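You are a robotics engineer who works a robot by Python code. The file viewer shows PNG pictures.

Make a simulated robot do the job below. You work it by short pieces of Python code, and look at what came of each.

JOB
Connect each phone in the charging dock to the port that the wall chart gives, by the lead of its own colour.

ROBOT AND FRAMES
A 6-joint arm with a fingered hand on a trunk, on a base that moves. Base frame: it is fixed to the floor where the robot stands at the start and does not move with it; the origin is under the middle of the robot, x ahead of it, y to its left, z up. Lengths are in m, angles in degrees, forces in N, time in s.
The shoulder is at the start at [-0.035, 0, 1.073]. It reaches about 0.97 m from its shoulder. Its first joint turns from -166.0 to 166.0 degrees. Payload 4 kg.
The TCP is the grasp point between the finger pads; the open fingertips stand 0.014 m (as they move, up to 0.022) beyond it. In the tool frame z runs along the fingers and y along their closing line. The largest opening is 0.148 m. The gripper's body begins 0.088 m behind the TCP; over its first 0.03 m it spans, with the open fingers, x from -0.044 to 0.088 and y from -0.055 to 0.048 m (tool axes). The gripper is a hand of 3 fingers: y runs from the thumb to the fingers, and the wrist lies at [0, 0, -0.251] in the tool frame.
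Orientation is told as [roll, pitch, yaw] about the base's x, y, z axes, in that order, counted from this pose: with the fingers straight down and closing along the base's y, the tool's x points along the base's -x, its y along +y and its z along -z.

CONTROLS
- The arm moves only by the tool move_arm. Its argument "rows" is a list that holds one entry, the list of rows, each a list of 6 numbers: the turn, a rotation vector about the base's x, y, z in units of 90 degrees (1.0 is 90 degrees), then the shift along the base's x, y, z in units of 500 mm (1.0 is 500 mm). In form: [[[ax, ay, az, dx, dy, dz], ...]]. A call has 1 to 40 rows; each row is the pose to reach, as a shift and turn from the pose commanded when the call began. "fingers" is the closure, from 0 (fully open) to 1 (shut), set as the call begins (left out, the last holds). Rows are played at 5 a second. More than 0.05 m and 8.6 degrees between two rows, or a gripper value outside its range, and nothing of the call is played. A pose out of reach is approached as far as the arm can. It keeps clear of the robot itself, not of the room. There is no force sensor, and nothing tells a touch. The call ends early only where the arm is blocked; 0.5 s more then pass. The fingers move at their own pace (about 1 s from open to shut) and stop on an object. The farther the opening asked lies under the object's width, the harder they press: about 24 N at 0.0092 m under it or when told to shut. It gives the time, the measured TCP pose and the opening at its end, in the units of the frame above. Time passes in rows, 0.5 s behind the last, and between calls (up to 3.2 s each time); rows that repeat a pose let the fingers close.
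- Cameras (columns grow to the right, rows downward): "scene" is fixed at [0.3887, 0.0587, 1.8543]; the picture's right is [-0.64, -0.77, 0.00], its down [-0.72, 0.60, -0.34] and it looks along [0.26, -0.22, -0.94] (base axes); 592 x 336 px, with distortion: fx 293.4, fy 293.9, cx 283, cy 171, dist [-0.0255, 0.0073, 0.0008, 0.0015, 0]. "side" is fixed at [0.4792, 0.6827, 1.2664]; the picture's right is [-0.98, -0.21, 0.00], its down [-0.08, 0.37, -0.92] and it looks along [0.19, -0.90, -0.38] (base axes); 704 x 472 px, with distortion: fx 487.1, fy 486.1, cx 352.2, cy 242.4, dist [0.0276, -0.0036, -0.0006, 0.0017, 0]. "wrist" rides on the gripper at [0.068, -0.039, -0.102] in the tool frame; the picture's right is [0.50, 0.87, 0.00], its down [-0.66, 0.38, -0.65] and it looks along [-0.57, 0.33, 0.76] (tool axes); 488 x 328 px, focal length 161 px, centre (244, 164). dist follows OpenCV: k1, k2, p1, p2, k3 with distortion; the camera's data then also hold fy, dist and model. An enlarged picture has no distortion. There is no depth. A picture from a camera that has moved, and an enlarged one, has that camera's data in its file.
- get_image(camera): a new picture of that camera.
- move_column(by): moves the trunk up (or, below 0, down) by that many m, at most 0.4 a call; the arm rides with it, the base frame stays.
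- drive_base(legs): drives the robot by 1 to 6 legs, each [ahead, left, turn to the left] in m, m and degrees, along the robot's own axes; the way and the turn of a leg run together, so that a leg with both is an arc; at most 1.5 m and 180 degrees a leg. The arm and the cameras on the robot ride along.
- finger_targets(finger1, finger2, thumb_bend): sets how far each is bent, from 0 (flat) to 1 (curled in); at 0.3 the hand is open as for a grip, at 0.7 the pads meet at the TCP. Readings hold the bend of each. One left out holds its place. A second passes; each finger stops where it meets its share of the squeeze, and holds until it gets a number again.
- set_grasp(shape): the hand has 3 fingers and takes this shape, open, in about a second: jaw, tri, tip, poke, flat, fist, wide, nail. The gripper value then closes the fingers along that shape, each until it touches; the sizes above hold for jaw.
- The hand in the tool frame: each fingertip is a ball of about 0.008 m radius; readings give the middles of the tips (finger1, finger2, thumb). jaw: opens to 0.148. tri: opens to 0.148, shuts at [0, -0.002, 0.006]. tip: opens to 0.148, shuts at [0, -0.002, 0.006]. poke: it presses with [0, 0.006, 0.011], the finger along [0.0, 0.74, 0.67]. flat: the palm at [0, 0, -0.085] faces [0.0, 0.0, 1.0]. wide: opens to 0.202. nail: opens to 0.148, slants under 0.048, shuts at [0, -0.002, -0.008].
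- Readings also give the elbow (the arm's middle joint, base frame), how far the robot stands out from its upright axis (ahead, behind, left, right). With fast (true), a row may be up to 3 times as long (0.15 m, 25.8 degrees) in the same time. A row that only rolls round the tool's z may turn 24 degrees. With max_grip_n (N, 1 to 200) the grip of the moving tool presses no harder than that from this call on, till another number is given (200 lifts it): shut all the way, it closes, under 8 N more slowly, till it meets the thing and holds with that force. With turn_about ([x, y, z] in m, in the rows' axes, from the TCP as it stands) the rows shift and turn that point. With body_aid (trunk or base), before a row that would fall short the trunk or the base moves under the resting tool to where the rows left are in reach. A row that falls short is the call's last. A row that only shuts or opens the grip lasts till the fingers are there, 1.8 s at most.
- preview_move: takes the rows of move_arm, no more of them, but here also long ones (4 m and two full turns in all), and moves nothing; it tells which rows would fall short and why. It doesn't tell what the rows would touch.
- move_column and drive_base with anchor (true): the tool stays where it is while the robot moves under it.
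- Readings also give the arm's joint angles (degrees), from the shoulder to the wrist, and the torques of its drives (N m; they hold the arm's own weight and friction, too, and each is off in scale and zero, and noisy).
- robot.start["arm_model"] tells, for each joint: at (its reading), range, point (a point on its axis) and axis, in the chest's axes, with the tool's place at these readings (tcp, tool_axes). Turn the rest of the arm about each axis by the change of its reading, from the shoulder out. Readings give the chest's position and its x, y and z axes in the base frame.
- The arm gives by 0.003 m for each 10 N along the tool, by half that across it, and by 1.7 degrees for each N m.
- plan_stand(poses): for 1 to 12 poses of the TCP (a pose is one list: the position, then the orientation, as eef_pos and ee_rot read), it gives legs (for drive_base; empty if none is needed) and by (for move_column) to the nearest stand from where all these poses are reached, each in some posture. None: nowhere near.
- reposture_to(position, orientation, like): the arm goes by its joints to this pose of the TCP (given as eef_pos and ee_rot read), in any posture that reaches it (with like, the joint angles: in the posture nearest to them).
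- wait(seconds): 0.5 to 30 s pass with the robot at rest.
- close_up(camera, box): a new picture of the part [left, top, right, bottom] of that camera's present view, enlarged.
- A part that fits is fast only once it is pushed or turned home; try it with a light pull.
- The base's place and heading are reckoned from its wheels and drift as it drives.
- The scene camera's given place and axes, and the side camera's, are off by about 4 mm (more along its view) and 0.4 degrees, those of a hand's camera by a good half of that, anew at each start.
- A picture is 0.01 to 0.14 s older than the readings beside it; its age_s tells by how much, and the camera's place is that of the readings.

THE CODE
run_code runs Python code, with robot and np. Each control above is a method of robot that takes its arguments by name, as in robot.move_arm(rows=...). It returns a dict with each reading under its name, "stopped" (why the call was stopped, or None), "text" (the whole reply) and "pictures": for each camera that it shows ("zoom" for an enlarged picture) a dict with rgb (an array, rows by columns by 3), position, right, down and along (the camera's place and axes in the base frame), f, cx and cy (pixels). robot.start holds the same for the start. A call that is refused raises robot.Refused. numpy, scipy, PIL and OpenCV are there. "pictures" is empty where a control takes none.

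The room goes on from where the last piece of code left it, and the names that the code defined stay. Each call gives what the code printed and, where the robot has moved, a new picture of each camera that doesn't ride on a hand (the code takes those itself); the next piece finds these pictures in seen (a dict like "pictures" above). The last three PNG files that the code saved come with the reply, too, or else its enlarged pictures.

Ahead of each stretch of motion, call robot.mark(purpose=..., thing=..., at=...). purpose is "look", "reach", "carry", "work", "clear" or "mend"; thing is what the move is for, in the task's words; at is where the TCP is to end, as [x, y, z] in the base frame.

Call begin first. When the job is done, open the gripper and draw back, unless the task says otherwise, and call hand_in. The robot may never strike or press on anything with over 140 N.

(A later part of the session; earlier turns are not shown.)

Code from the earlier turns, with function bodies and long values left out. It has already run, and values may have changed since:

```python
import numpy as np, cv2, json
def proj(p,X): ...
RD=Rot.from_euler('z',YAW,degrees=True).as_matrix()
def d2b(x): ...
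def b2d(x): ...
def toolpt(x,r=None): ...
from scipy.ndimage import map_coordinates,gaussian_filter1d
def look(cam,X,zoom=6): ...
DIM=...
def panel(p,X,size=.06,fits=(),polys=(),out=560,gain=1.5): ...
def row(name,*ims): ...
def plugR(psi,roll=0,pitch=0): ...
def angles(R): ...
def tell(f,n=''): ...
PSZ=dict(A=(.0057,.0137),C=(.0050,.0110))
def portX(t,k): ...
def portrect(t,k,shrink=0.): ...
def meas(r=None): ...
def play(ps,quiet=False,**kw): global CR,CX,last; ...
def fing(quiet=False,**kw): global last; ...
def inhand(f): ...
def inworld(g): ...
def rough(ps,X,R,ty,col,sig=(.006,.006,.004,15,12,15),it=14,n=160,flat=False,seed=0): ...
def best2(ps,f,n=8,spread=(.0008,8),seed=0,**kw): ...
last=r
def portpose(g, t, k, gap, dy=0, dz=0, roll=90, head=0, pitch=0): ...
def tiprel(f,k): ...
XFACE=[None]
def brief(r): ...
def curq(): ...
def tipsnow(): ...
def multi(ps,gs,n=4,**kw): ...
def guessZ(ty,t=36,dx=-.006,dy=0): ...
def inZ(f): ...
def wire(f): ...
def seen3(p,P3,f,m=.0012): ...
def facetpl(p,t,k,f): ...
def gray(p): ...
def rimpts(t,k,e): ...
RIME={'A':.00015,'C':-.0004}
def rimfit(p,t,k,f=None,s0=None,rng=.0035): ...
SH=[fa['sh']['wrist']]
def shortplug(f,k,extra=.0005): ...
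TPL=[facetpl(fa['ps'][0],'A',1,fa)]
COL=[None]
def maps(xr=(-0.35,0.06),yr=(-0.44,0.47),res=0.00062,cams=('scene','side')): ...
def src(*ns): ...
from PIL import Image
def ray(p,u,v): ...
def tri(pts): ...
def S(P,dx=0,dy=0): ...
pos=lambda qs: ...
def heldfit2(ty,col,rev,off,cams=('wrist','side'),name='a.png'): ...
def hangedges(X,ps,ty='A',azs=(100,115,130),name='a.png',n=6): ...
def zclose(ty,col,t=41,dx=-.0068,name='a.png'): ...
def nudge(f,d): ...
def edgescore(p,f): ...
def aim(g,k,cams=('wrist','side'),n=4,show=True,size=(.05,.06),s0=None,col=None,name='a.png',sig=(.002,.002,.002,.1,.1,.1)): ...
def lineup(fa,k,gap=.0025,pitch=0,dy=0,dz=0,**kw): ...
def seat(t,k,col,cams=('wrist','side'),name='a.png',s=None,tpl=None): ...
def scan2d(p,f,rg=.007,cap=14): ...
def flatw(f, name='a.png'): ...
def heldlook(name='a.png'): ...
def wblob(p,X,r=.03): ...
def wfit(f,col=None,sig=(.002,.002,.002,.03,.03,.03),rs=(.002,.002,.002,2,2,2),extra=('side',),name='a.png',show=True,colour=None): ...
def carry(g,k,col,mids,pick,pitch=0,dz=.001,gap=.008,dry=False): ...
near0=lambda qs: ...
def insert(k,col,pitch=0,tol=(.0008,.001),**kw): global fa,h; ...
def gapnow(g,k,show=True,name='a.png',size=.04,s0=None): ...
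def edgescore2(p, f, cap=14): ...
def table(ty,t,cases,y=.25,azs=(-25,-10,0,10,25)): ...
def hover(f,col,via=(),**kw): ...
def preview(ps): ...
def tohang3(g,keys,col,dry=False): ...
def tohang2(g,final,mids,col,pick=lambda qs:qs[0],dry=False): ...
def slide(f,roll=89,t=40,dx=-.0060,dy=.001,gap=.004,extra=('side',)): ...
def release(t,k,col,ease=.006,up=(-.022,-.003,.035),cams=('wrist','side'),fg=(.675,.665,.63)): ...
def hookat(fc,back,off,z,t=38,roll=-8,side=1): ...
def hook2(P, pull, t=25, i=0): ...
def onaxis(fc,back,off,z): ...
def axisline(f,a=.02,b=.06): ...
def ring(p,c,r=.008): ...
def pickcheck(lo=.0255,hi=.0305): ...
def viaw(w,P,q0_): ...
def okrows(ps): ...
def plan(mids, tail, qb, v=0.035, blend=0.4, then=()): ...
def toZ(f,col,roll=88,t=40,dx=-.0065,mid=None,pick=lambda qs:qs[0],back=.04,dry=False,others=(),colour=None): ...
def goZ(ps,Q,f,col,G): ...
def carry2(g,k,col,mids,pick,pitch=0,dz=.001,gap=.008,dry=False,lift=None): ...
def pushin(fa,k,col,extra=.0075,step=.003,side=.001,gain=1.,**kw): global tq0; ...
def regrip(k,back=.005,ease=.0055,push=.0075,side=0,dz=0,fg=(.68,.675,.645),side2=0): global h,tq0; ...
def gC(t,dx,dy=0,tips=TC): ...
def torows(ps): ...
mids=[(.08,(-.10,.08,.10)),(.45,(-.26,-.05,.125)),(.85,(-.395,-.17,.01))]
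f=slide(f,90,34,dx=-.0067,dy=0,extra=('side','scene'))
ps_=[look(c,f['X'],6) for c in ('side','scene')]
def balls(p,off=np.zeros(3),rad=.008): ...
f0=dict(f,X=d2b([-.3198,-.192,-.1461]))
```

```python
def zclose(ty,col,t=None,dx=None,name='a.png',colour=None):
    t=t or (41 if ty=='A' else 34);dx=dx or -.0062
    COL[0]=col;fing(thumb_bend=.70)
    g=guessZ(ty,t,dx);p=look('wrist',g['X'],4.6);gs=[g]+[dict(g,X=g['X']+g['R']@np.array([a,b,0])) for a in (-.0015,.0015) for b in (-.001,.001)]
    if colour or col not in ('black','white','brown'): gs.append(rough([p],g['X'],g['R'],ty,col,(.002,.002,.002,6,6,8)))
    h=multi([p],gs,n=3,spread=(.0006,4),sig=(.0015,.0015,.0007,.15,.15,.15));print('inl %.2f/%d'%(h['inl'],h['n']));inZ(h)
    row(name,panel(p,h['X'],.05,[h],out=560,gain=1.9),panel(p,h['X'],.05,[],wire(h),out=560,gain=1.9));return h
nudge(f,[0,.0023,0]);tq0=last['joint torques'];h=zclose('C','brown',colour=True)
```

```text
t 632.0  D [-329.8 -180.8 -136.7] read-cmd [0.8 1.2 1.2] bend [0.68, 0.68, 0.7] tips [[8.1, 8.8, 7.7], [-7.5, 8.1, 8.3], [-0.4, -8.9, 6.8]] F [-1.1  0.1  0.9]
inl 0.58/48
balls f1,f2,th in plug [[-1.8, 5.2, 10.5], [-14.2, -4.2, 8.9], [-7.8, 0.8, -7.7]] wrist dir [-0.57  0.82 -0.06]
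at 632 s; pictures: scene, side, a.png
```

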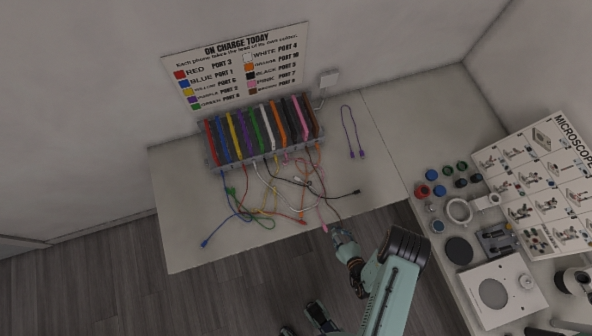

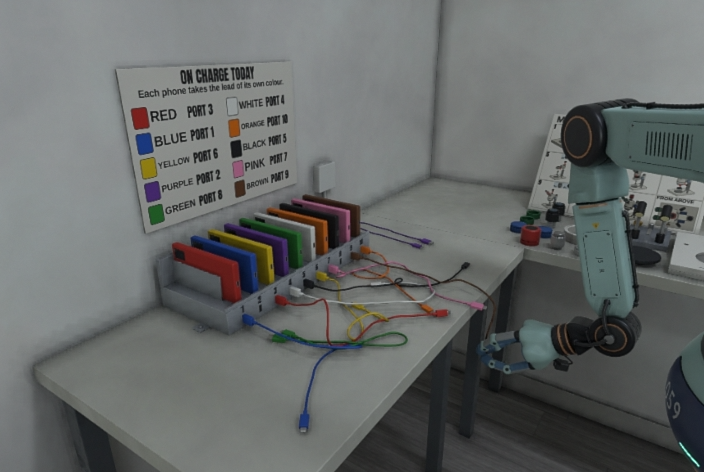

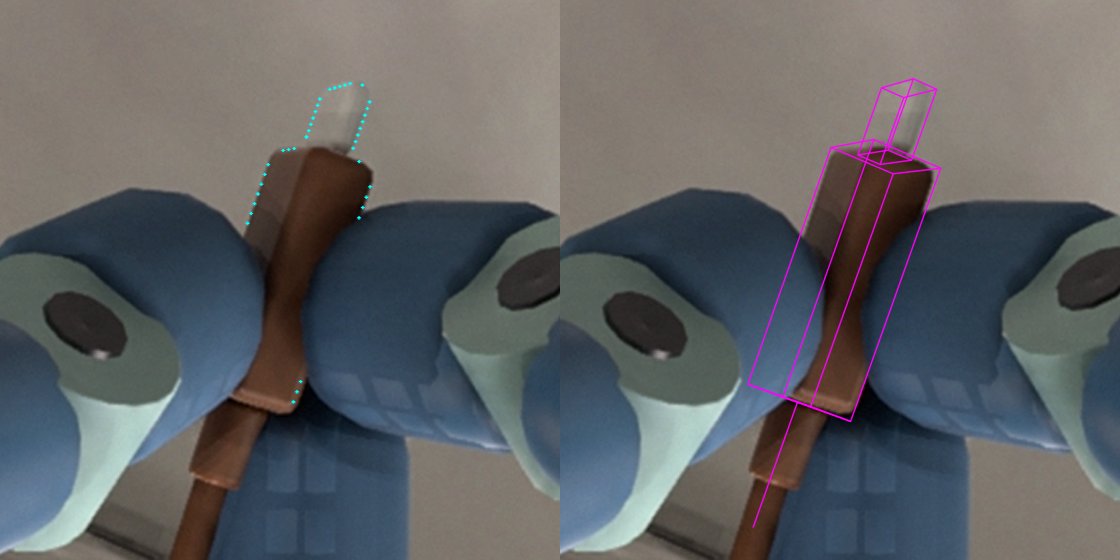

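```python
g=inhand(h);k=10
print(S(portpose(g,'C',k,.008,dz=.001)),curq().round())
mids=[(.06,(-.365,-.185,-.07)),(.25,(-.36,-.19,.05)),(.6,(-.26,-.205,.135)),(.92,(-.13,-.195,.125))]
ps=carry2(g,k,'brown',mids,near0,dry=True)
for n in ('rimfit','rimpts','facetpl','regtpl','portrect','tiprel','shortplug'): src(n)
Image.new('RGB',(8,8)).save('a.png')
```

```text
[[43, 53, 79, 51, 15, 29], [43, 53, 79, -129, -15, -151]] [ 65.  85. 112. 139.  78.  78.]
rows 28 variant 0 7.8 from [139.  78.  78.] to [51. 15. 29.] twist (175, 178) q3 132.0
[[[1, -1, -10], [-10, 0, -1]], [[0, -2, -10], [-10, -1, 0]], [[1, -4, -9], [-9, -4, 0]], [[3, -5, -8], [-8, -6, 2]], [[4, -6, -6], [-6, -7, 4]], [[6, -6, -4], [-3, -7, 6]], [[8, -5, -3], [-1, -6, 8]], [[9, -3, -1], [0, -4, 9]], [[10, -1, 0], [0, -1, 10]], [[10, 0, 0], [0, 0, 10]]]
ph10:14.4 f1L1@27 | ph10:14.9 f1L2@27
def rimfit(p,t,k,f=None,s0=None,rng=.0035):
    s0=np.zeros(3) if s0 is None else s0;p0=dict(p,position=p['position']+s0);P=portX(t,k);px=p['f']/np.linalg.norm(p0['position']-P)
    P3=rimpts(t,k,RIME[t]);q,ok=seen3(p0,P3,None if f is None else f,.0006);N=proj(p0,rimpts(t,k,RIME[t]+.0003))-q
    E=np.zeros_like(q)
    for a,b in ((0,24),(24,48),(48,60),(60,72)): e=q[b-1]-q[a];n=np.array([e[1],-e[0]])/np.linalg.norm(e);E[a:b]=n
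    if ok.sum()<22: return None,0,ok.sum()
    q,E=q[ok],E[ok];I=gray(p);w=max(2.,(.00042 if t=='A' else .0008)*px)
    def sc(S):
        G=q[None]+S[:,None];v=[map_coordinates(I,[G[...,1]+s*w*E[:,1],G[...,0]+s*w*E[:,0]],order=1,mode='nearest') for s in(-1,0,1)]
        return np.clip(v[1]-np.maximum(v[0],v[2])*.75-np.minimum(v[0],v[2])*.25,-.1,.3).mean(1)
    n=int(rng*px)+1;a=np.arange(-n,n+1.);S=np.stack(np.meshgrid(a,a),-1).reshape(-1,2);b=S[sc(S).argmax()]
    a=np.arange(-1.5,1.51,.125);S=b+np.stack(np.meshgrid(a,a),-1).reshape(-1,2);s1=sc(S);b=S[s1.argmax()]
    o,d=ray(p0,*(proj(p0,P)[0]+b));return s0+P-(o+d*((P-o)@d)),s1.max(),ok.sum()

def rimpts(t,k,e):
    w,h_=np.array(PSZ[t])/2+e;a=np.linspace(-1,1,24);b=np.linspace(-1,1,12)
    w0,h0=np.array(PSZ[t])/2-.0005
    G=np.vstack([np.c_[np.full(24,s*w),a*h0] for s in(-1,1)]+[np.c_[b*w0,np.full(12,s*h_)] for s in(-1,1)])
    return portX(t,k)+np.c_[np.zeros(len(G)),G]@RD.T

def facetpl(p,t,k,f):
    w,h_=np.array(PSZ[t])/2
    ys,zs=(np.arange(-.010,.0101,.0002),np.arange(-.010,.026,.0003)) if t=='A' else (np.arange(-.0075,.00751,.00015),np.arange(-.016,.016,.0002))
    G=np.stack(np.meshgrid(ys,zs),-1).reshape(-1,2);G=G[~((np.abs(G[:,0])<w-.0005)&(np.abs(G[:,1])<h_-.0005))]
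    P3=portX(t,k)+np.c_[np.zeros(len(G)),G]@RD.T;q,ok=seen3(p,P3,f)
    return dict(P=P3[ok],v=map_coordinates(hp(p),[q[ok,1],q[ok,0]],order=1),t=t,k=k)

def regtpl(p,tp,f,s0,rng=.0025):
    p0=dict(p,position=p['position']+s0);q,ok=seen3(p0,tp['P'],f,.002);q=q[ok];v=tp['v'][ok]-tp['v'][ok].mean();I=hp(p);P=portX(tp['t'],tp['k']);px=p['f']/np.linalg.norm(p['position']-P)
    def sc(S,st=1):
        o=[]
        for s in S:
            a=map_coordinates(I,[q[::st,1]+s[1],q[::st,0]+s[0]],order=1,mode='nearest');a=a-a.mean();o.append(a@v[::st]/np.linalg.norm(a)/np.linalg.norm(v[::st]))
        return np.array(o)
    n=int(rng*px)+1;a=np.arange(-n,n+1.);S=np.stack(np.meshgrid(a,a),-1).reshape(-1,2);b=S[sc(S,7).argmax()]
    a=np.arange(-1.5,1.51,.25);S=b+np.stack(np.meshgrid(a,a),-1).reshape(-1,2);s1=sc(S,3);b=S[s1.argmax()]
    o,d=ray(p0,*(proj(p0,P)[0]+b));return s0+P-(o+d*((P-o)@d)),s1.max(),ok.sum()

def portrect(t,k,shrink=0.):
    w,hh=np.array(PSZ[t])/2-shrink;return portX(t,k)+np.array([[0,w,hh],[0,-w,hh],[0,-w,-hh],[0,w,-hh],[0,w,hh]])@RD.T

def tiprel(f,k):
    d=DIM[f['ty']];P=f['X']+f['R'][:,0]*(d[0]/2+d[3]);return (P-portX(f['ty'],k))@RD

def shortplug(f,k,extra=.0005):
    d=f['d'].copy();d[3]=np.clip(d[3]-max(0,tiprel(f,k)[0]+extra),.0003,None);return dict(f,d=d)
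at 632 s; pictures: scene, side, a.png
```

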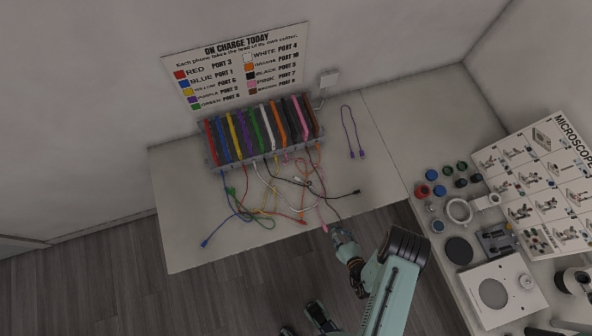

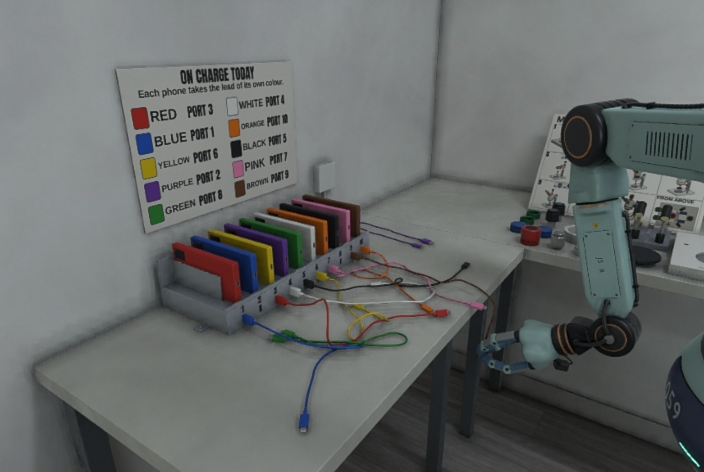

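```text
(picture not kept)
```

```python
print(PSZ,RIME);ims=[[],[]]
for kk in range(1,11):
    o=[]
    for j,c in enumerate(('side','scene')):
        p=look(c,portX('C',kk),6);s,sc_,nn=rimfit(p,'C',kk,rng=.002);o.append(((-s@RD*1e3).round(2).tolist(),round(float(sc_),2)) if s is not None else None)
        ims[j].append(panel(p,portX('C',kk),.022,[],[portrect('C',kk)],out=160,gain=1.7))
    print(kk,o)
Image.fromarray(np.vstack([np.hstack(i) for i in ims])).save('a.png')
```

```text
{'A': (0.0057, 0.0137), 'C': (0.005, 0.011)} {'A': 0.00015, 'C': -0.0004}
1 [([-0.05, 0.02, -0.11], 0.29), ([0.1, 0.14, 0.06], 0.22)]
2 [([0.04, 0.07, -0.04], 0.29), ([0.06, 0.23, 0.04], 0.22)]
3 [([-0.02, 0.04, -0.08], 0.12), ([-0.46, 0.17, -0.2], 0.05)]
4 [([0.34, 0.35, -0.06], 0.28), ([0.47, 0.42, 0.21], 0.19)]
5 [([0.04, 0.1, -0.12], 0.29), ([0.22, 0.02, 0.1], 0.23)]
6 [([-0.85, -0.56, -0.25], 0.08), ([-0.63, -0.67, -0.22], 0.03)]
7 [([-0.03, -0.01, -0.01], 0.21), ([0.16, 0.28, 0.03], 0.09)]
8 [([-0.05, -0.07, 0.07], 0.3), ([0.31, 0.07, 0.13], 0.27)]
9 [([-0.58, -0.55, 0.34], 0.07), ([-0.48, -0.74, -0.05], 0.05)]
10 [([-0.03, -0.01, -0.01], 0.28), ([0.46, 0.26, 0.14], 0.24)]
at 632 s; pictures: a.png
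```

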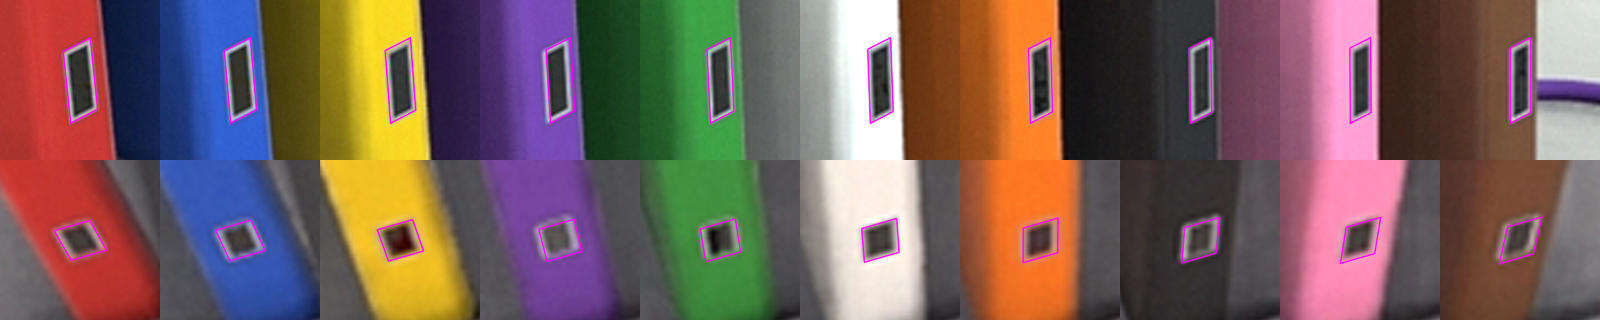

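```python
fa=carry2(g,k,'brown',mids,near0)
```

```text
rows 28 variant 0 7.8 from [139.  78.  78.] to [51. 15. 29.] twist (175, 178) q3 132.0
ph10:14.4 f1L1@27 | ph10:14.9 f1L2@27
t 637.9  D [ -31.9 -189.9   92.3] read-cmd [1.4 1.4 0.4] bend [0.68, 0.69, 0.69] tips [[7.7, 5.6, 6.9], [-7.1, 7.2, 5.1], [0.3, -10.7, 6.8]] F [-6.1  1.4 -7.1]
  wrist-only inl 0.73, along ray -1.5 score 4.0 (median 2.8)
 pos mm [ -17.5 -187.3   86.6] head,pitch,roll [ 0.3  0.7 87.5] sd [0.12 0.48 0.14 0.73 0.41 1.34] inl 0.57/63
tip-port [-5.58  1.99  2.24] shift [2.2 1.  0.3] rim 0.22/72
balls f1,f2,th in plug [[-2.5, 4.5, 8.3], [-15.9, -2.3, 8.5], [-7.2, 0.9, -8.6]] wrist dir [-0.56  0.83 -0.02]
at 638 s; pictures: scene, side, a.png
```

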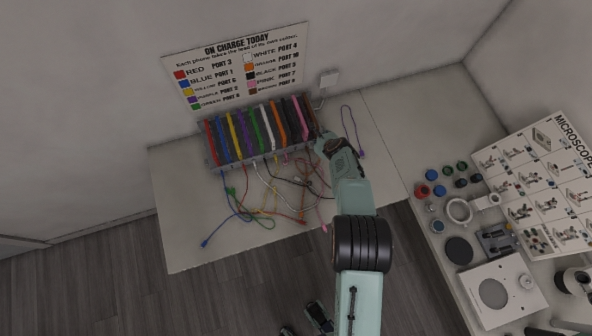

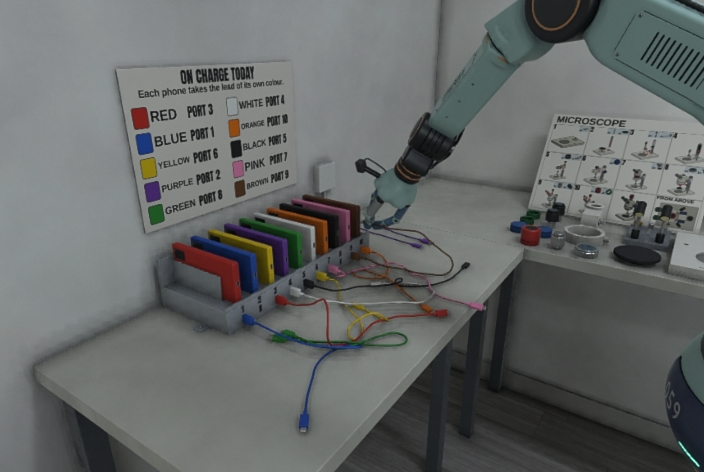

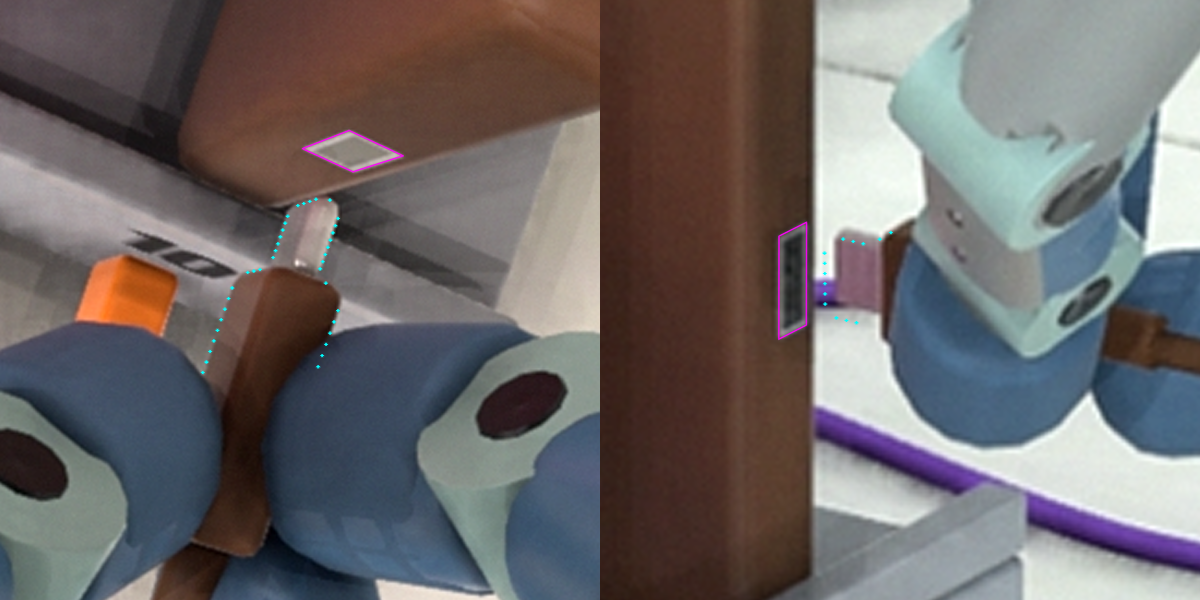

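```python
HOLE=(.0035,.0095)
def holefit(p,k,f=None,s0=None,rng=.0035):
    # the dark mouth inside the bright rim
    s0=np.zeros(3) if s0 is None else s0;p0=dict(p,position=p['position']+s0);P=portX('C',k);px=p['f']/np.linalg.norm(p0['position']-P)
    P3=rimpts('C',k,(HOLE[0]-PSZ['C'][0])/2);q,ok=seen3(p0,P3,f,.0006);cen=proj(p0,P)[0];E=np.zeros_like(q)
    for a,b in ((0,24),(24,48),(48,60),(60,72)): e=q[b-1]-q[a];n=np.array([e[1],-e[0]])/np.linalg.norm(e);E[a:b]=n*np.sign(n@(q[a:b].mean(0)-cen))
    if ok.sum()<22: return None,0,ok.sum()
    q,E=q[ok],E[ok];I=gray(p);w=max(1.2,.00025*px)
    def sc(S):
        G=q[None]+S[:,None];v=[map_coordinates(I,[G[...,1]+s*w*E[:,1],G[...,0]+s*w*E[:,0]],order=1,mode='nearest') for s in(-1,1)]
        return np.clip(v[1]-v[0],-.1,.35).mean(1)
    n=int(rng*px)+1;a=np.arange(-n,n+1.);S_=np.stack(np.meshgrid(a,a),-1).reshape(-1,2);b=S_[sc(S_).argmax()]
    a=np.arange(-1.5,1.51,.125);S_=b+np.stack(np.meshgrid(a,a),-1).reshape(-1,2);s1=sc(S_);b=S_[s1.argmax()]
    o,d=ray(p0,*(proj(p0,P)[0]+b));return s0+P-(o+d*((P-o)@d)),s1.max(),ok.sum()
for kk in (1,2,3,4,5,6,7):
    p=look('side',portX('C',kk),6);s,sc_,nn=holefit(p,kk,rng=.002);print(kk,(-s@RD*1e3).round(2),round(sc_,2))
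pw=look('wrist',portX('C',10)-RD[:,0]*.008,4.6);s1,a1,_=rimfit(pw,'C',10,None,np.zeros(3));s2,a2,_=holefit(pw,10);print(s1@RD*1e3,a1,s2@RD*1e3,a2)
psd=fa['ps'][1];COL[0]=None
fs_,a,b=scan2d(psd,fa,.003);print((fs_['X']-fa['X'])@RD*1e3,a,b)
T=lambda f:f['X']+f['R'][:,0]*(f['d'][0]/2+f['d'][3])
Xt=tri([(fa['ps'][0],proj(fa['ps'][0],T(fa))[0]),(psd,proj(psd,T(fs_))[0])]);f2=dict(fa,X=fa['X']+Xt-T(fa));print(tiprel(f2,10)*1e3)
f3=best2(fa['ps'],f2,n=4,spread=(.0002,1),off=.0005,sig=(.001,.001,.001,.05,.05,.05),rngs=(.0007,.0005,.0004));tell(f3);print(tiprel(f3,10)*1e3,f3['O']@RD*1e3)
row('a.png',*[panel(q,T(f3),.03,[dict(f3,X=f3['X']+f3['O'][i])],[portrect('C',10)],out=600,gain=1.9) for i,q in enumerate(fa['ps'])])
```

```text
1 [-0.    0.01 -0.01] 0.32
2 [0.09 0.07 0.03] 0.32
3 [-0.04 -0.   -0.05] 0.33
4 [ 0.35  0.34 -0.02] 0.32
5 [-0.03 -0.02 -0.01] 0.32
6 [ 0.    0.09 -0.17] 0.33
7 [-0.01  0.04 -0.1 ] 0.32
[2.2324 0.9684 0.2891] 0.21831934 [1.9436 1.3234 0.1005] 0.133944
[-0.4662 -0.8137  0.9965] 3.7416575 2.4178166
[-6.2091  2.2155  3.6293]
 pos mm [ -17.7 -186.9   87.7] head,pitch,roll [ 0.3  0.6 87.1] sd [0.13 0.53 0.15 0.7  0.27 0.54] inl 0.81/67
[-5.8266  2.3156  3.3388] [[ 0.      0.      0.    ]
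 [-0.6973 -0.4492 -0.0308]]
at 638 s; pictures: a.png
```

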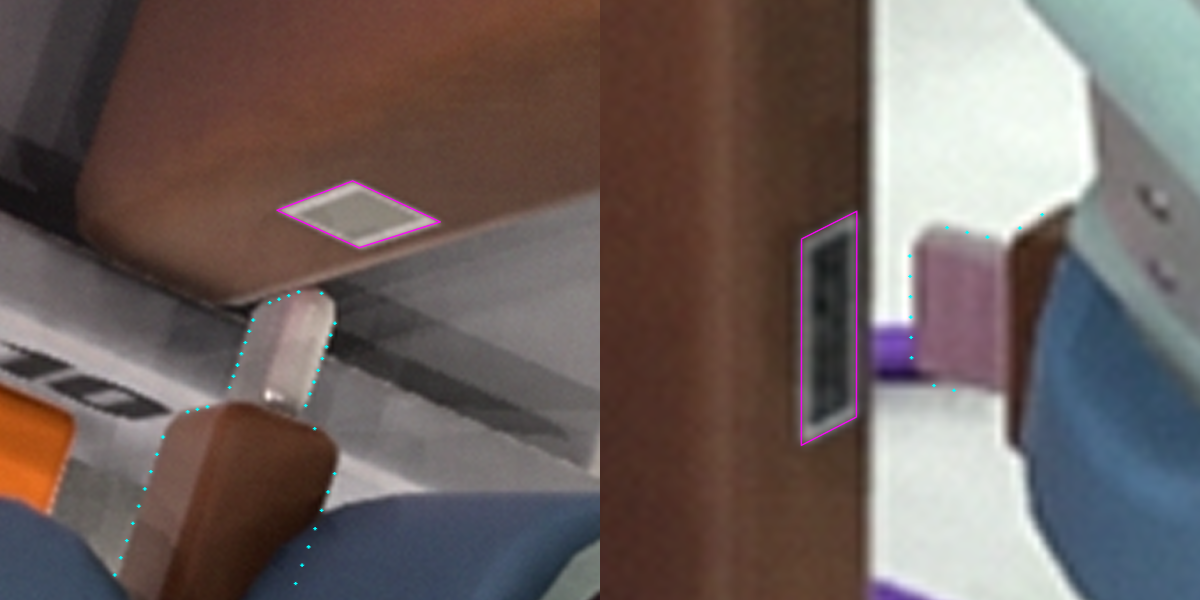

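```python
tipof=lambda f:f['X']+f['R'][:,0]*(f['d'][0]/2+f['d'][3])
def aimC(g,k,s0=None,name='a.png',show=True,**kw):
    Xv=(g['X']+portX('C',k))/2;p=look('wrist',Xv,4.6);c0=COL[0];s0=np.zeros(3) if s0 is None else s0
    if c0 in ('black','white','brown'): COL[0]=None
    try:
        g1=multi([p],[g]+[dict(g,X=g['X']+p['right']*a+p['down']*b) for a,b in ((.001,0),(-.001,0),(0,.001),(0,-.001))],n=2,spread=(.0004,3),sig=(.0012,.0012,.0012,.1,.1,.1))
        gg=dict(g1,X=g1['X']+s0);sa,a1,n1=rimfit(p,'C',k,gg,s0);sb,a2,n2=holefit(p,k,gg,s0)
        s=sa if (sa is not None and a1>.12) else (sb if sb is not None and a2>.05 else s0)
        print('  rim',None if sa is None else (sa@RD*1e3).round(1),round(a1,2),n1,'hole',None if sb is None else (sb@RD*1e3).round(1),round(a2,2))
        ps=[dict(p,position=p['position']+s+PHO[k]*0),look('side',Xv,6)];ps[1]=dict(ps[1],position=ps[1]['position']-PHO[k]);f=dict(g1,X=g1['X']+s)
        fs_,a,b=scan2d(ps[1],f,.0035);Xt=tri([(ps[0],proj(ps[0],tipof(f))[0]),(ps[1],proj(ps[1],tipof(fs_))[0])]);u=tipof(f)-ps[0]['position'];u/=np.linalg.norm(u);d_=(Xt-tipof(f))@u
        f=multi(ps,[dict(f,X=f['X']+Xt-tipof(f)),dict(f,X=f['X']+u*d_),f],n=2,spread=(.0002,1),off=.0005,sig=(.001,.001,.001,.05,.05,.05),rngs=(.0007,.0005,.0004));tell(f)
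        print('  wrist-only inl %.2f, along ray %.1f, side score %.1f/%.1f, side off'%(g1['inl'],d_*1e3,a,b),(f['O'][1]@RD*1e3).round(1))
    finally: COL[0]=c0
    print('tip-port',(tiprel(f,k)*1e3).round(2))
    if show: row(name,*[panel(q,tipof(f)-RD[:,0]*.003,.034,[dict(f,X=f['X']+f['O'][i])],[portrect('C',k)],out=600,gain=1.9) for i,q in enumerate(ps)])
    f['sh']={'wrist':s};f['ps']=ps;f['g']=inhand(dict(f,X=f['X']-s));return f
PHO={kk:np.zeros(3) for kk in range(1,11)};PHO[4]=RD@np.array([.00035,.00035,0])
_aimA=aim
def aim(g,k,**kw): return aimC(g,k,**kw) if g['ty']=='C' else _aimA(g,k,**kw)
def shiftto(fa,k,gap,gain=.8,name='b.png',dy=0,dz=0):
    e=tiprel(fa,k)-[-gap,dy,dz];X0,R0c=meas();play([(X0-RD@(e*[1,gain,gain]),R0c)],quiet=True)
    return aim(inworld(fa['g']),k,s0=fa['sh']['wrist'],name=name)
fa=aim(inworld(fa['g']),10,s0=fa['sh']['wrist']);TPL[0]=facetpl(fa['ps'][0],'C',10,fa)
fa=lineup(fa,10,gap=.003,name='b.png')
```

```text
rim [2.2 1.  0.3] 0.26 72 hole [ 2.8  4.6 -0.8] 0.15
 pos mm [ -17.7 -186.9   87.7] head,pitch,roll [ 0.2  0.6 87. ] sd [0.13 0.52 0.15 0.72 0.29 0.5 ] inl 0.76/67
  wrist-only inl 0.80, along ray -1.6, side score 3.7/2.3, side off [-0.7 -0.5  0. ]
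tip-port [-5.81  2.32  3.26]
dock:29.1 nail3@1 | ph10:14.2 f1L1@1 | ph10:14.7 f1L2@1
  rim [2.8 0.9 0.4] 0.25 67 hole [ 3.2  5.  -0.6] 0.14
 pos mm [ -14.  -189.1   85.5] head,pitch,roll [-1.1 -3.9 89.2] sd [0.14 0.6  0.16 0.7  0.4  1.4 ] inl 0.64/70
  wrist-only inl 0.69, along ray -1.0, side score 3.3/2.0, side off [ 0.  -0.   0.1]
tip-port [-2.18 -0.28 -0.32]
at 639 s; pictures: scene, side, a.png, b.png
```

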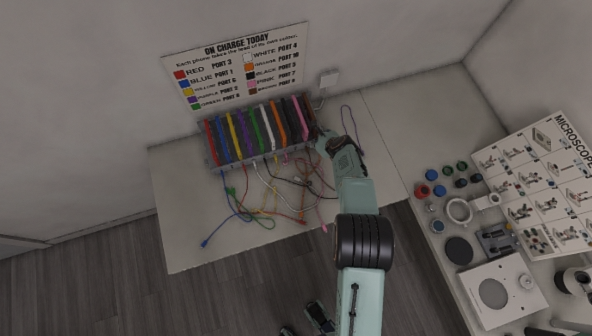

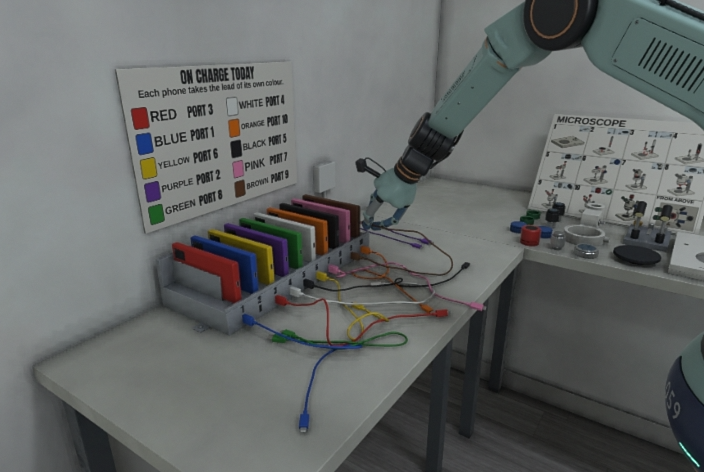

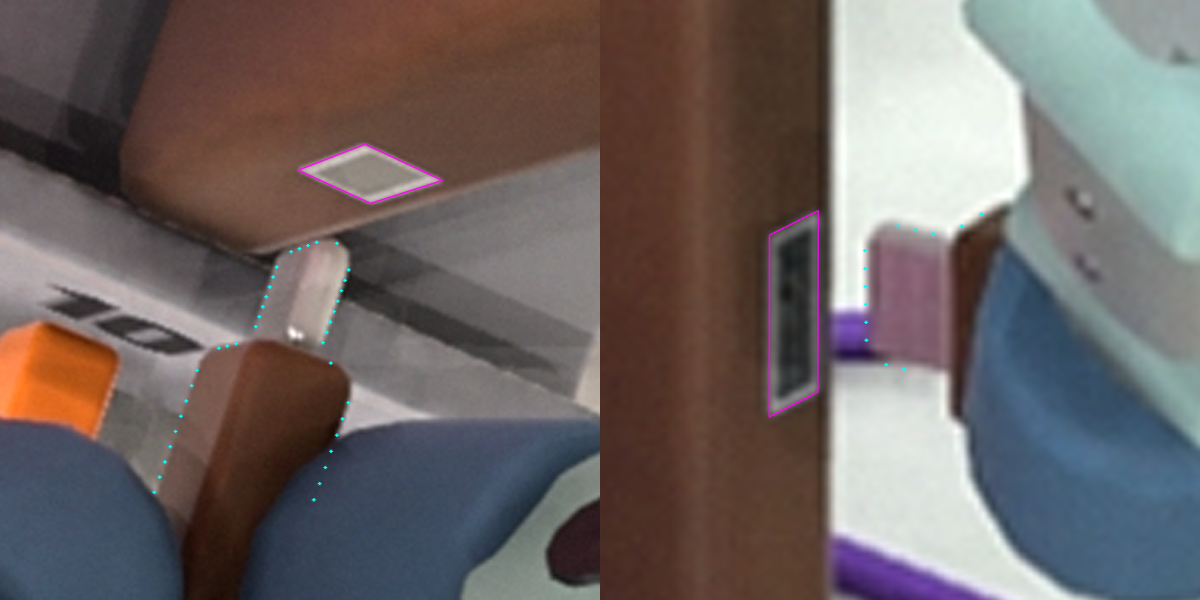

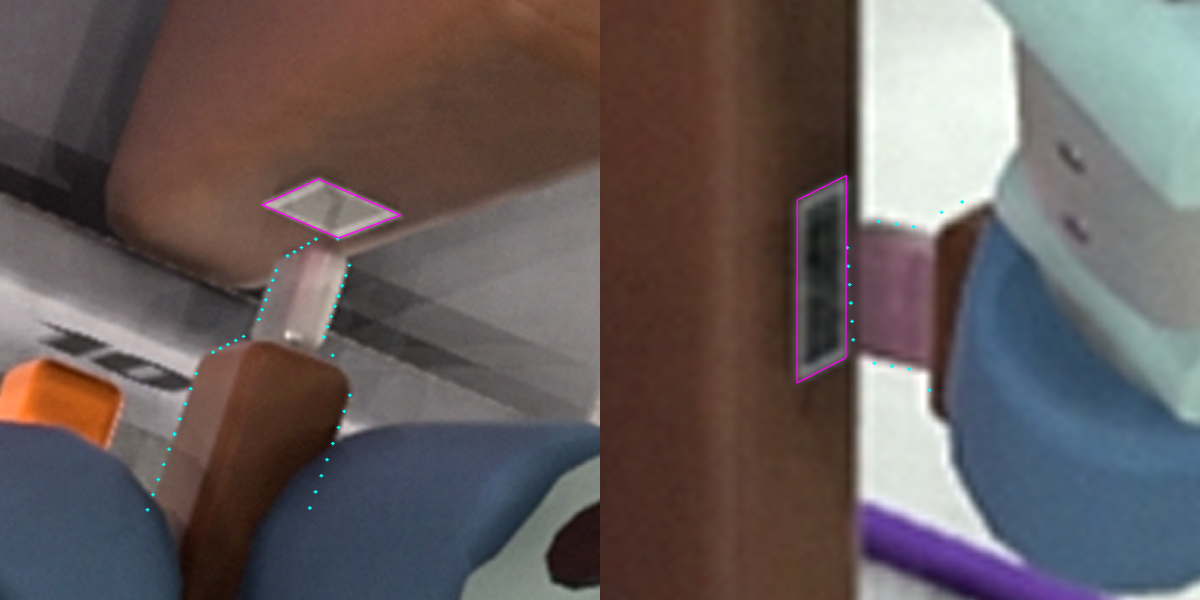

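```python
fa=dict(fa,X=fa['X']+RD@np.array([-.0003,.0004,.0003]));print(tiprel(fa,10)*1e3)
h=pushin(fa,10,'brown',extra=.0045,side=.0005,step=.002)
```

```text
[-2.4836  0.1215 -0.0247]
t 640.4  D [ -15.7 -193.    89.3] read-cmd [-2.5  1.4  1.3] bend [0.7, 0.68, 0.7] tips [[4.9, 4.9, 6.0], [-9.9, 4.2, 6.9], [0.2, -12.5, 8.9]] F [-9.7  1.3 -1.5]
tip-port [ 3.5  0.2 -0. ] [-2.7 -0.1 90. ] shift [-2.4  3.6 -0.7] inl 0.29/38 ncc 0.73/2852 best [(np.float64(3.0), -6, 1.91), (np.float64(3.0), -4, 1.87), (np.float64(3.5), -4, 1.84)]
balls f1,f2,th in plug [[-2.4, 1.6, 6.8], [-14.2, -7.3, 5.3], [-4.0, -2.7, -10.8]] wrist dir [-0.56  0.83  0.01]
at 640 s; pictures: scene, side, a.png
```

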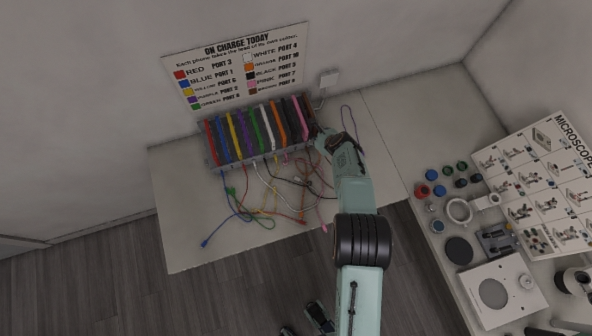

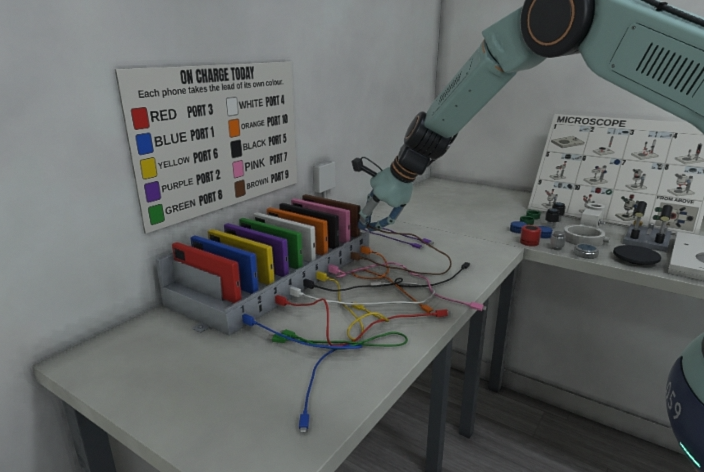

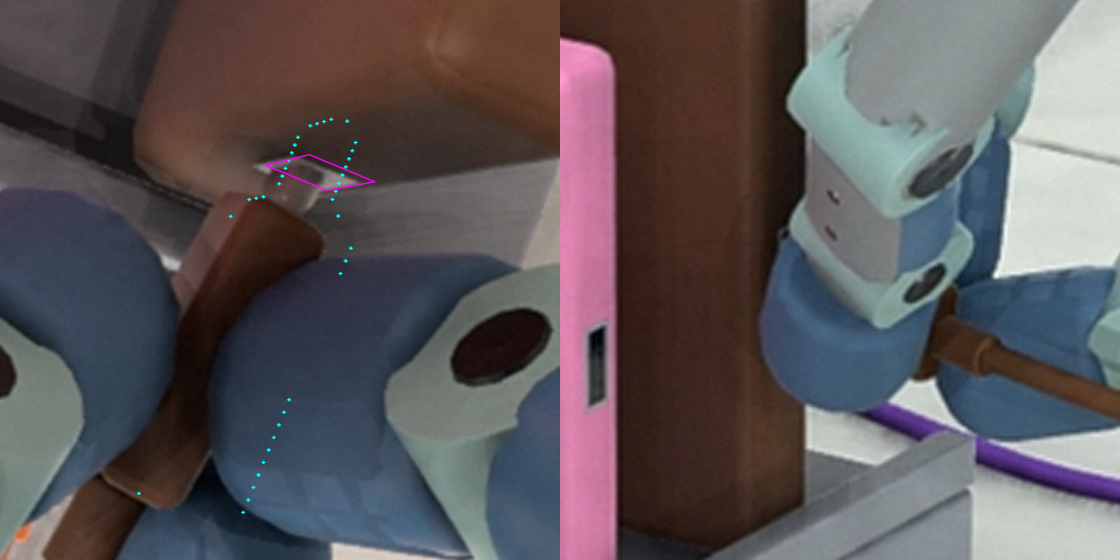

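```python
def viewC(k,g=None,name='a.png',size=.036):
    # wrist view registered on what shows of the rim; the flush outline for comparison
    Xv=portX('C',k)-RD[:,0]*.008;p=look('wrist',Xv,4.6);gf=dict(X=portX('C',k)-RD[:,0]*.0115,R=plugR(0,90),ty='C',d=DIM['C']);p1=dict(p,position=p['position']+SH[0])
    row(name,panel(p1,Xv,size,out=520,gain=2.1),panel(p1,Xv,size,[],wire(gf)[:6]+[portrect('C',k)],out=520,gain=2.1),panel(look('side',Xv,6),Xv,.07,out=520,gain=1.7))
X0,R0c=meas();play([(X0+RD@np.array([-.001,-.002,0]),R0c),(X0+RD@np.array([-.0005,-.004,0]),R0c)]);SH[0]=RD@np.array([-.0015,.004,0]);viewC(10)
```

```text
t 641.3  D [ -16.2 -197.    89.3] read-cmd [-1.1  3.3  0.1] bend [0.69, 0.69, 0.68] tips [[8.3, 6.9, 5.8], [-7.1, 9.1, 6.5], [0.9, -9.6, 4.9]] F [-8.8  3.2 -0.4]
at 641 s; pictures: scene, side, a.png
```

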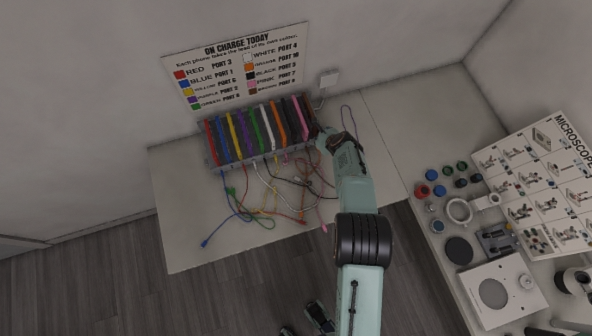

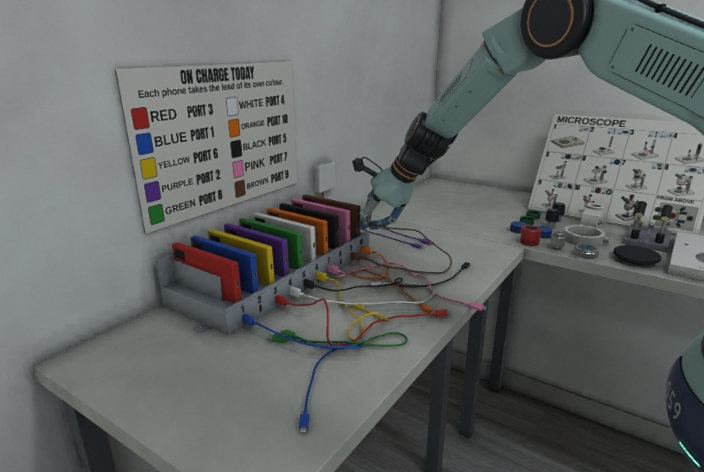

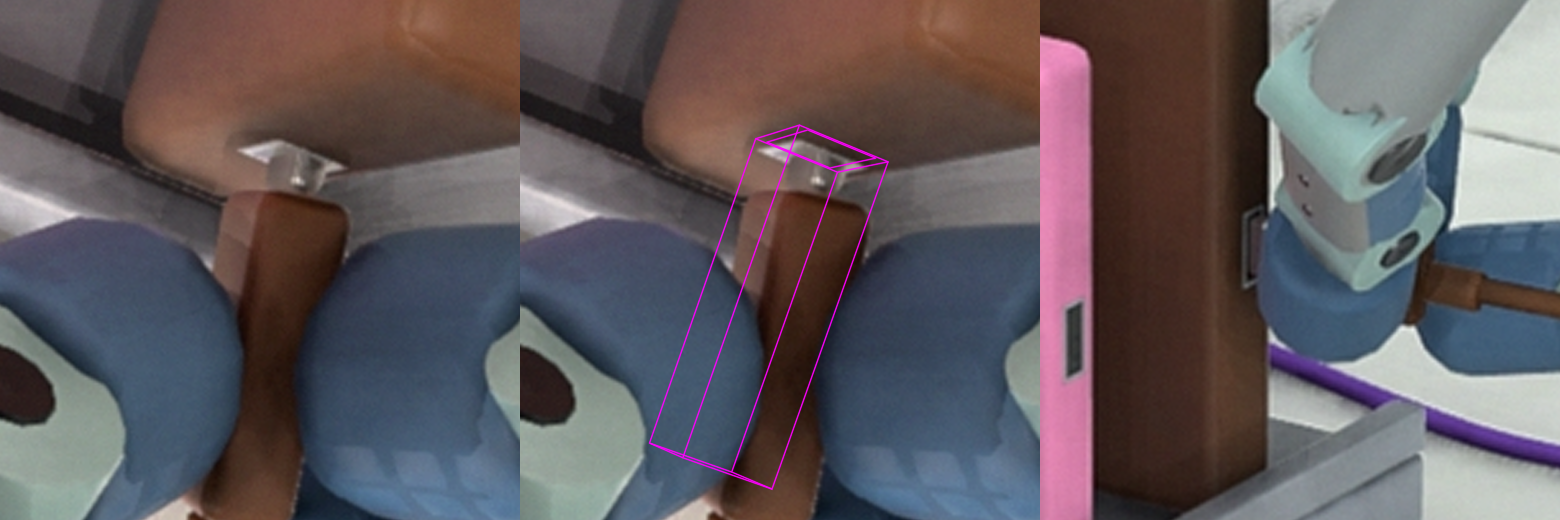

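```python
def gapC(g,k,name='a.png',rng=.003,size=.036):
    d=DIM['C'];Xv=portX('C',k)-RD[:,0]*.008;p=look('wrist',Xv,4.6);c0=COL[0];f=inworld(g)
    def inport(dep,hd,pt=0): R=plugR(hd,90,pt);return dict(X=portX('C',k)+R[:,0]*(dep-d[0]/2-d[3]),R=R,ty='C',d=d)
    s,a1,n1=rimfit(p,'C',k,shortplug(inport(.003,0),k),SH[0],rng)
    if s is None or a1<.05: print('  rim weak',a1,n1);s=SH[0]
    p1=dict(p,position=p['position']+s);XFACE[0]=b2d(portX('C',k))[0]+.0015
    if c0 in ('black','white','brown'): COL[0]=None
    try:
        gs=[inport(a,b) for a in np.arange(0,d[3]+.0011,.0005) for b in range(-16,17,2)];sc=[edgescore2(p1,g_) for g_ in gs];o=np.argsort(sc)[::-1][:3]
        h=multi([p1],[gs[i] for i in o],n=2,spread=(.0002,1),sig=(.001,.0003,.0003,.03,.03,.03),rngs=(.0007,.0005,.0004))
    finally: XFACE[0]=None;COL[0]=c0
    SH[0]=s
    print('tip-port',(tiprel(h,k)*1e3).round(1),angles(h['R']).round(1),'shift',(s@RD*1e3).round(1),'inl %.2f/%d rim %.2f/%d'%(h['inl'],h['n'],a1,n1),'best',[(round(float(tiprel(gs[i],k)[0]*1e3),1),round(angles(gs[i]['R'])[0]),round(sc[i],2)) for i in o])
    row(name,panel(p1,Xv,size,out=520,gain=2.1),panel(p1,Xv,size,[],wire(h)[:6]+[portrect('C',k)],out=520,gain=2.1),panel(look('side',Xv,6),Xv,.07,out=520,gain=1.7))
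    h['g']=inhand(dict(h,X=h['X']-s));inZ(inworld(h['g']));return h
_gapA=gapnow
def gapnow(g,k,**kw): return gapC(g,k,**kw) if g['ty']=='C' else _gapA(g,k,**kw)
h=gapC(h['g'],10)
```

```text
rim weak 0 19
tip-port [3.1 0.5 0.2] [ 7.9  0.4 89.9] shift [-1.5  4.   0. ] inl 0.61/31 rim 0.00/19 best [(3.5, 8, 2.1), (3.0, 8, 2.09), (5.4, 8, 1.98)]
balls f1,f2,th in plug [[-0.9, 4.2, 9.6], [-13.5, -5.0, 8.6], [-3.7, 1.5, -8.1]] wrist dir [-0.54  0.83 -0.09]
at 641 s; pictures: a.png
```

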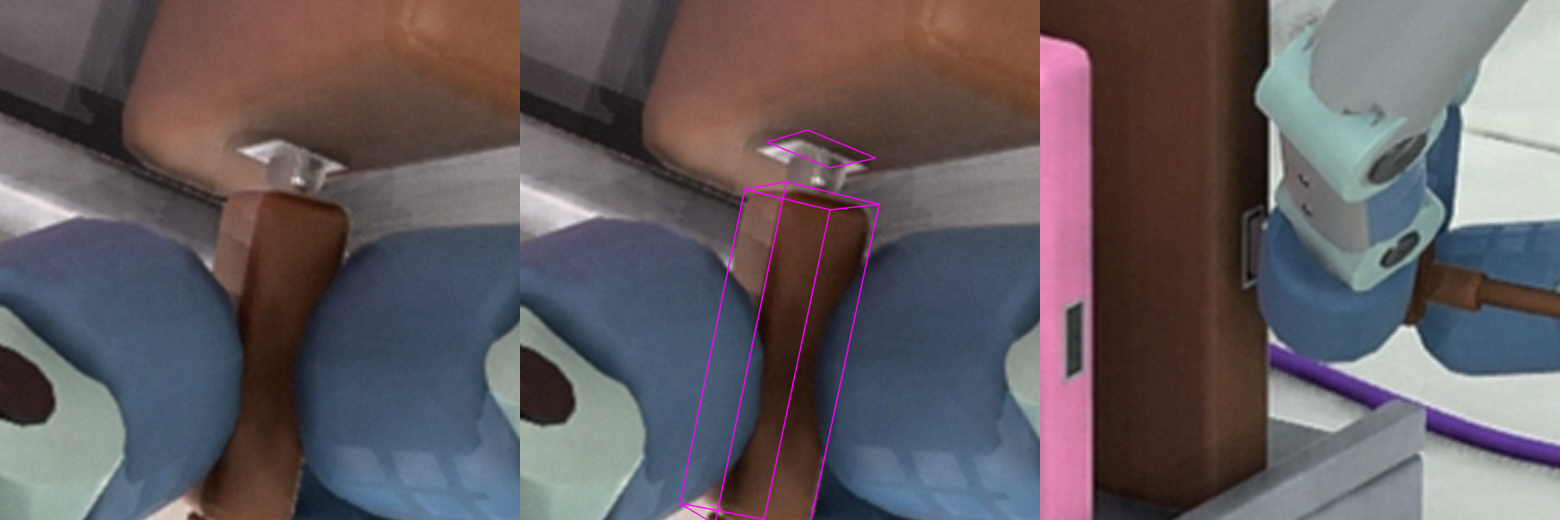

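```python
X0,R0c=meas();play([(X0+RD@np.array([.0005,.001,0]),R0c),(X0+RD@np.array([.002,.001,0]),R0c),(X0+RD@np.array([.0035,.001,0]),R0c)]);SH[0]=RD@np.array([-.0028,.003,0]);h=gapC(h['g'],10)
```

```text
t 642.4  D [ -12.7 -196.    89.3] read-cmd [-0.2  2.4  1. ] bend [0.71, 0.69, 0.7] tips [[5.8, 3.9, 4.1], [-9.4, 3.0, 5.5], [-0.7, -12.4, 9.1]] F [-9.2  3.2  0.2]
tip-port [ 6.5 -0.6 -0.1] [-7.2 -0.1 88.6] shift [-0.8  3.5  0.2] inl 0.45/38 rim 0.24/30 best [(6.4, -10, 2.05), (6.4, -8, 2.0), (5.9, -10, 1.96)]
balls f1,f2,th in plug [[-0.2, 4.4, 9.7], [-12.1, -5.2, 8.7], [-3.5, -2.4, -6.9]] wrist dir [-0.56  0.83  0.07]
at 642 s; pictures: scene, side, a.png
```

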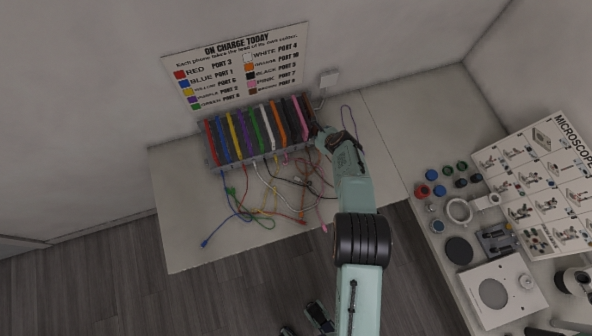

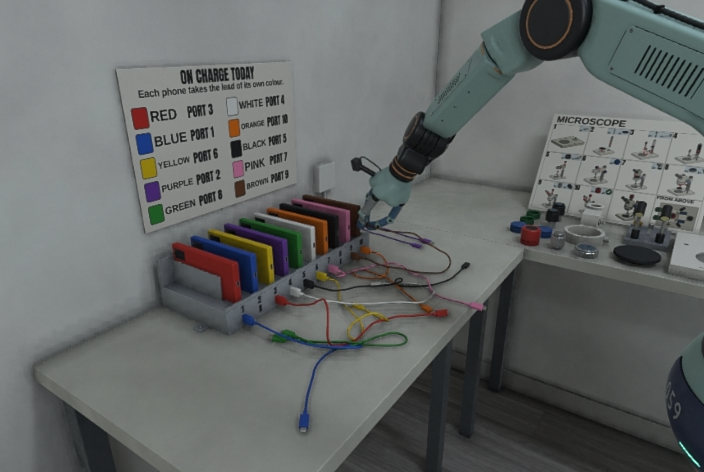

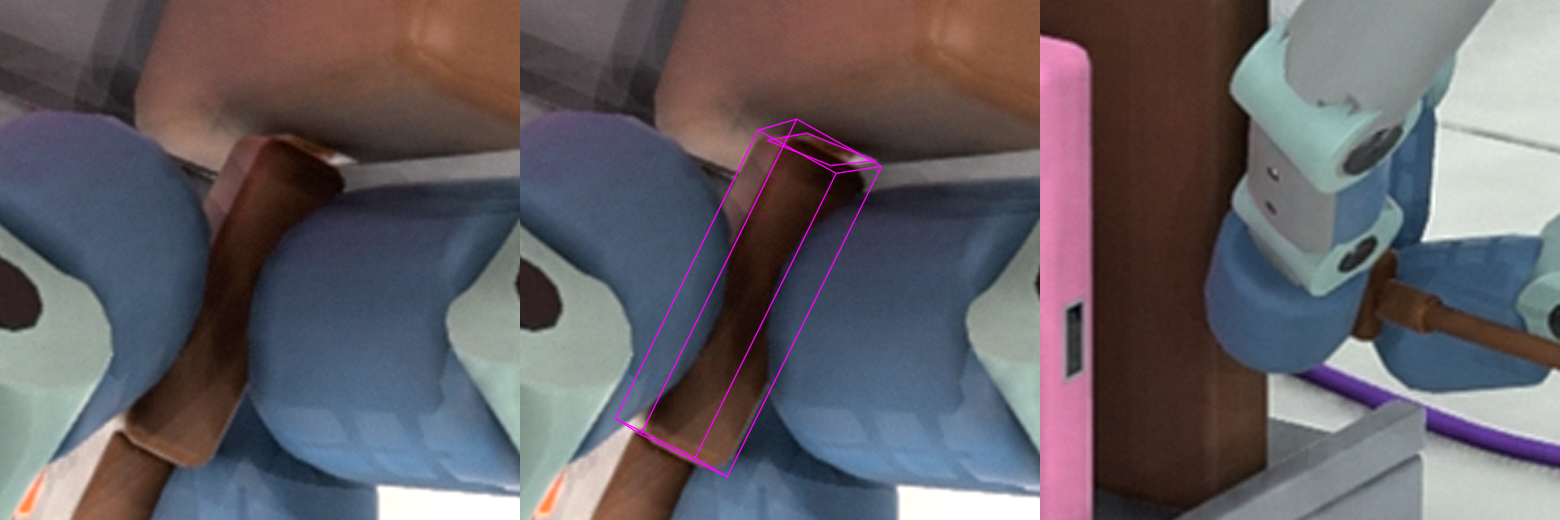

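```python
X0,R0c=meas();play([(X0+RD@np.array([0,-.0015,0]),R0c),(X0+RD@np.array([.0015,-.002,0]),R0c)]);SH[0]=RD@np.array([-.0018,.0042,0]);h=gapC(h['g'],10)
```

```text
t 643.3  D [ -11.2 -198.    89.3] read-cmd [-0.6  4.6  0. ] bend [0.67, 0.69, 0.69] tips [[10.9, 6.9, 7.7], [-4.0, 10.2, 7.3], [0.6, -9.0, 5.0]] F [-9.1  6.2  0.1]
  rim weak 0 21
tip-port [5.6 1.3 0.2] [14.9  0.7 90. ] shift [-1.8  4.2  0. ] inl 0.52/23 rim 0.00/21 best [(5.3, 16, 1.92), (5.8, 16, 1.87), (4.8, 16, 1.86)]
balls f1,f2,th in plug [[2.8, 4.1, 10.4], [-10.1, -3.8, 8.9], [-1.2, 1.3, -8.1]] wrist dir [-0.52  0.84 -0.16]
at 643 s; pictures: scene, side, a.png
```

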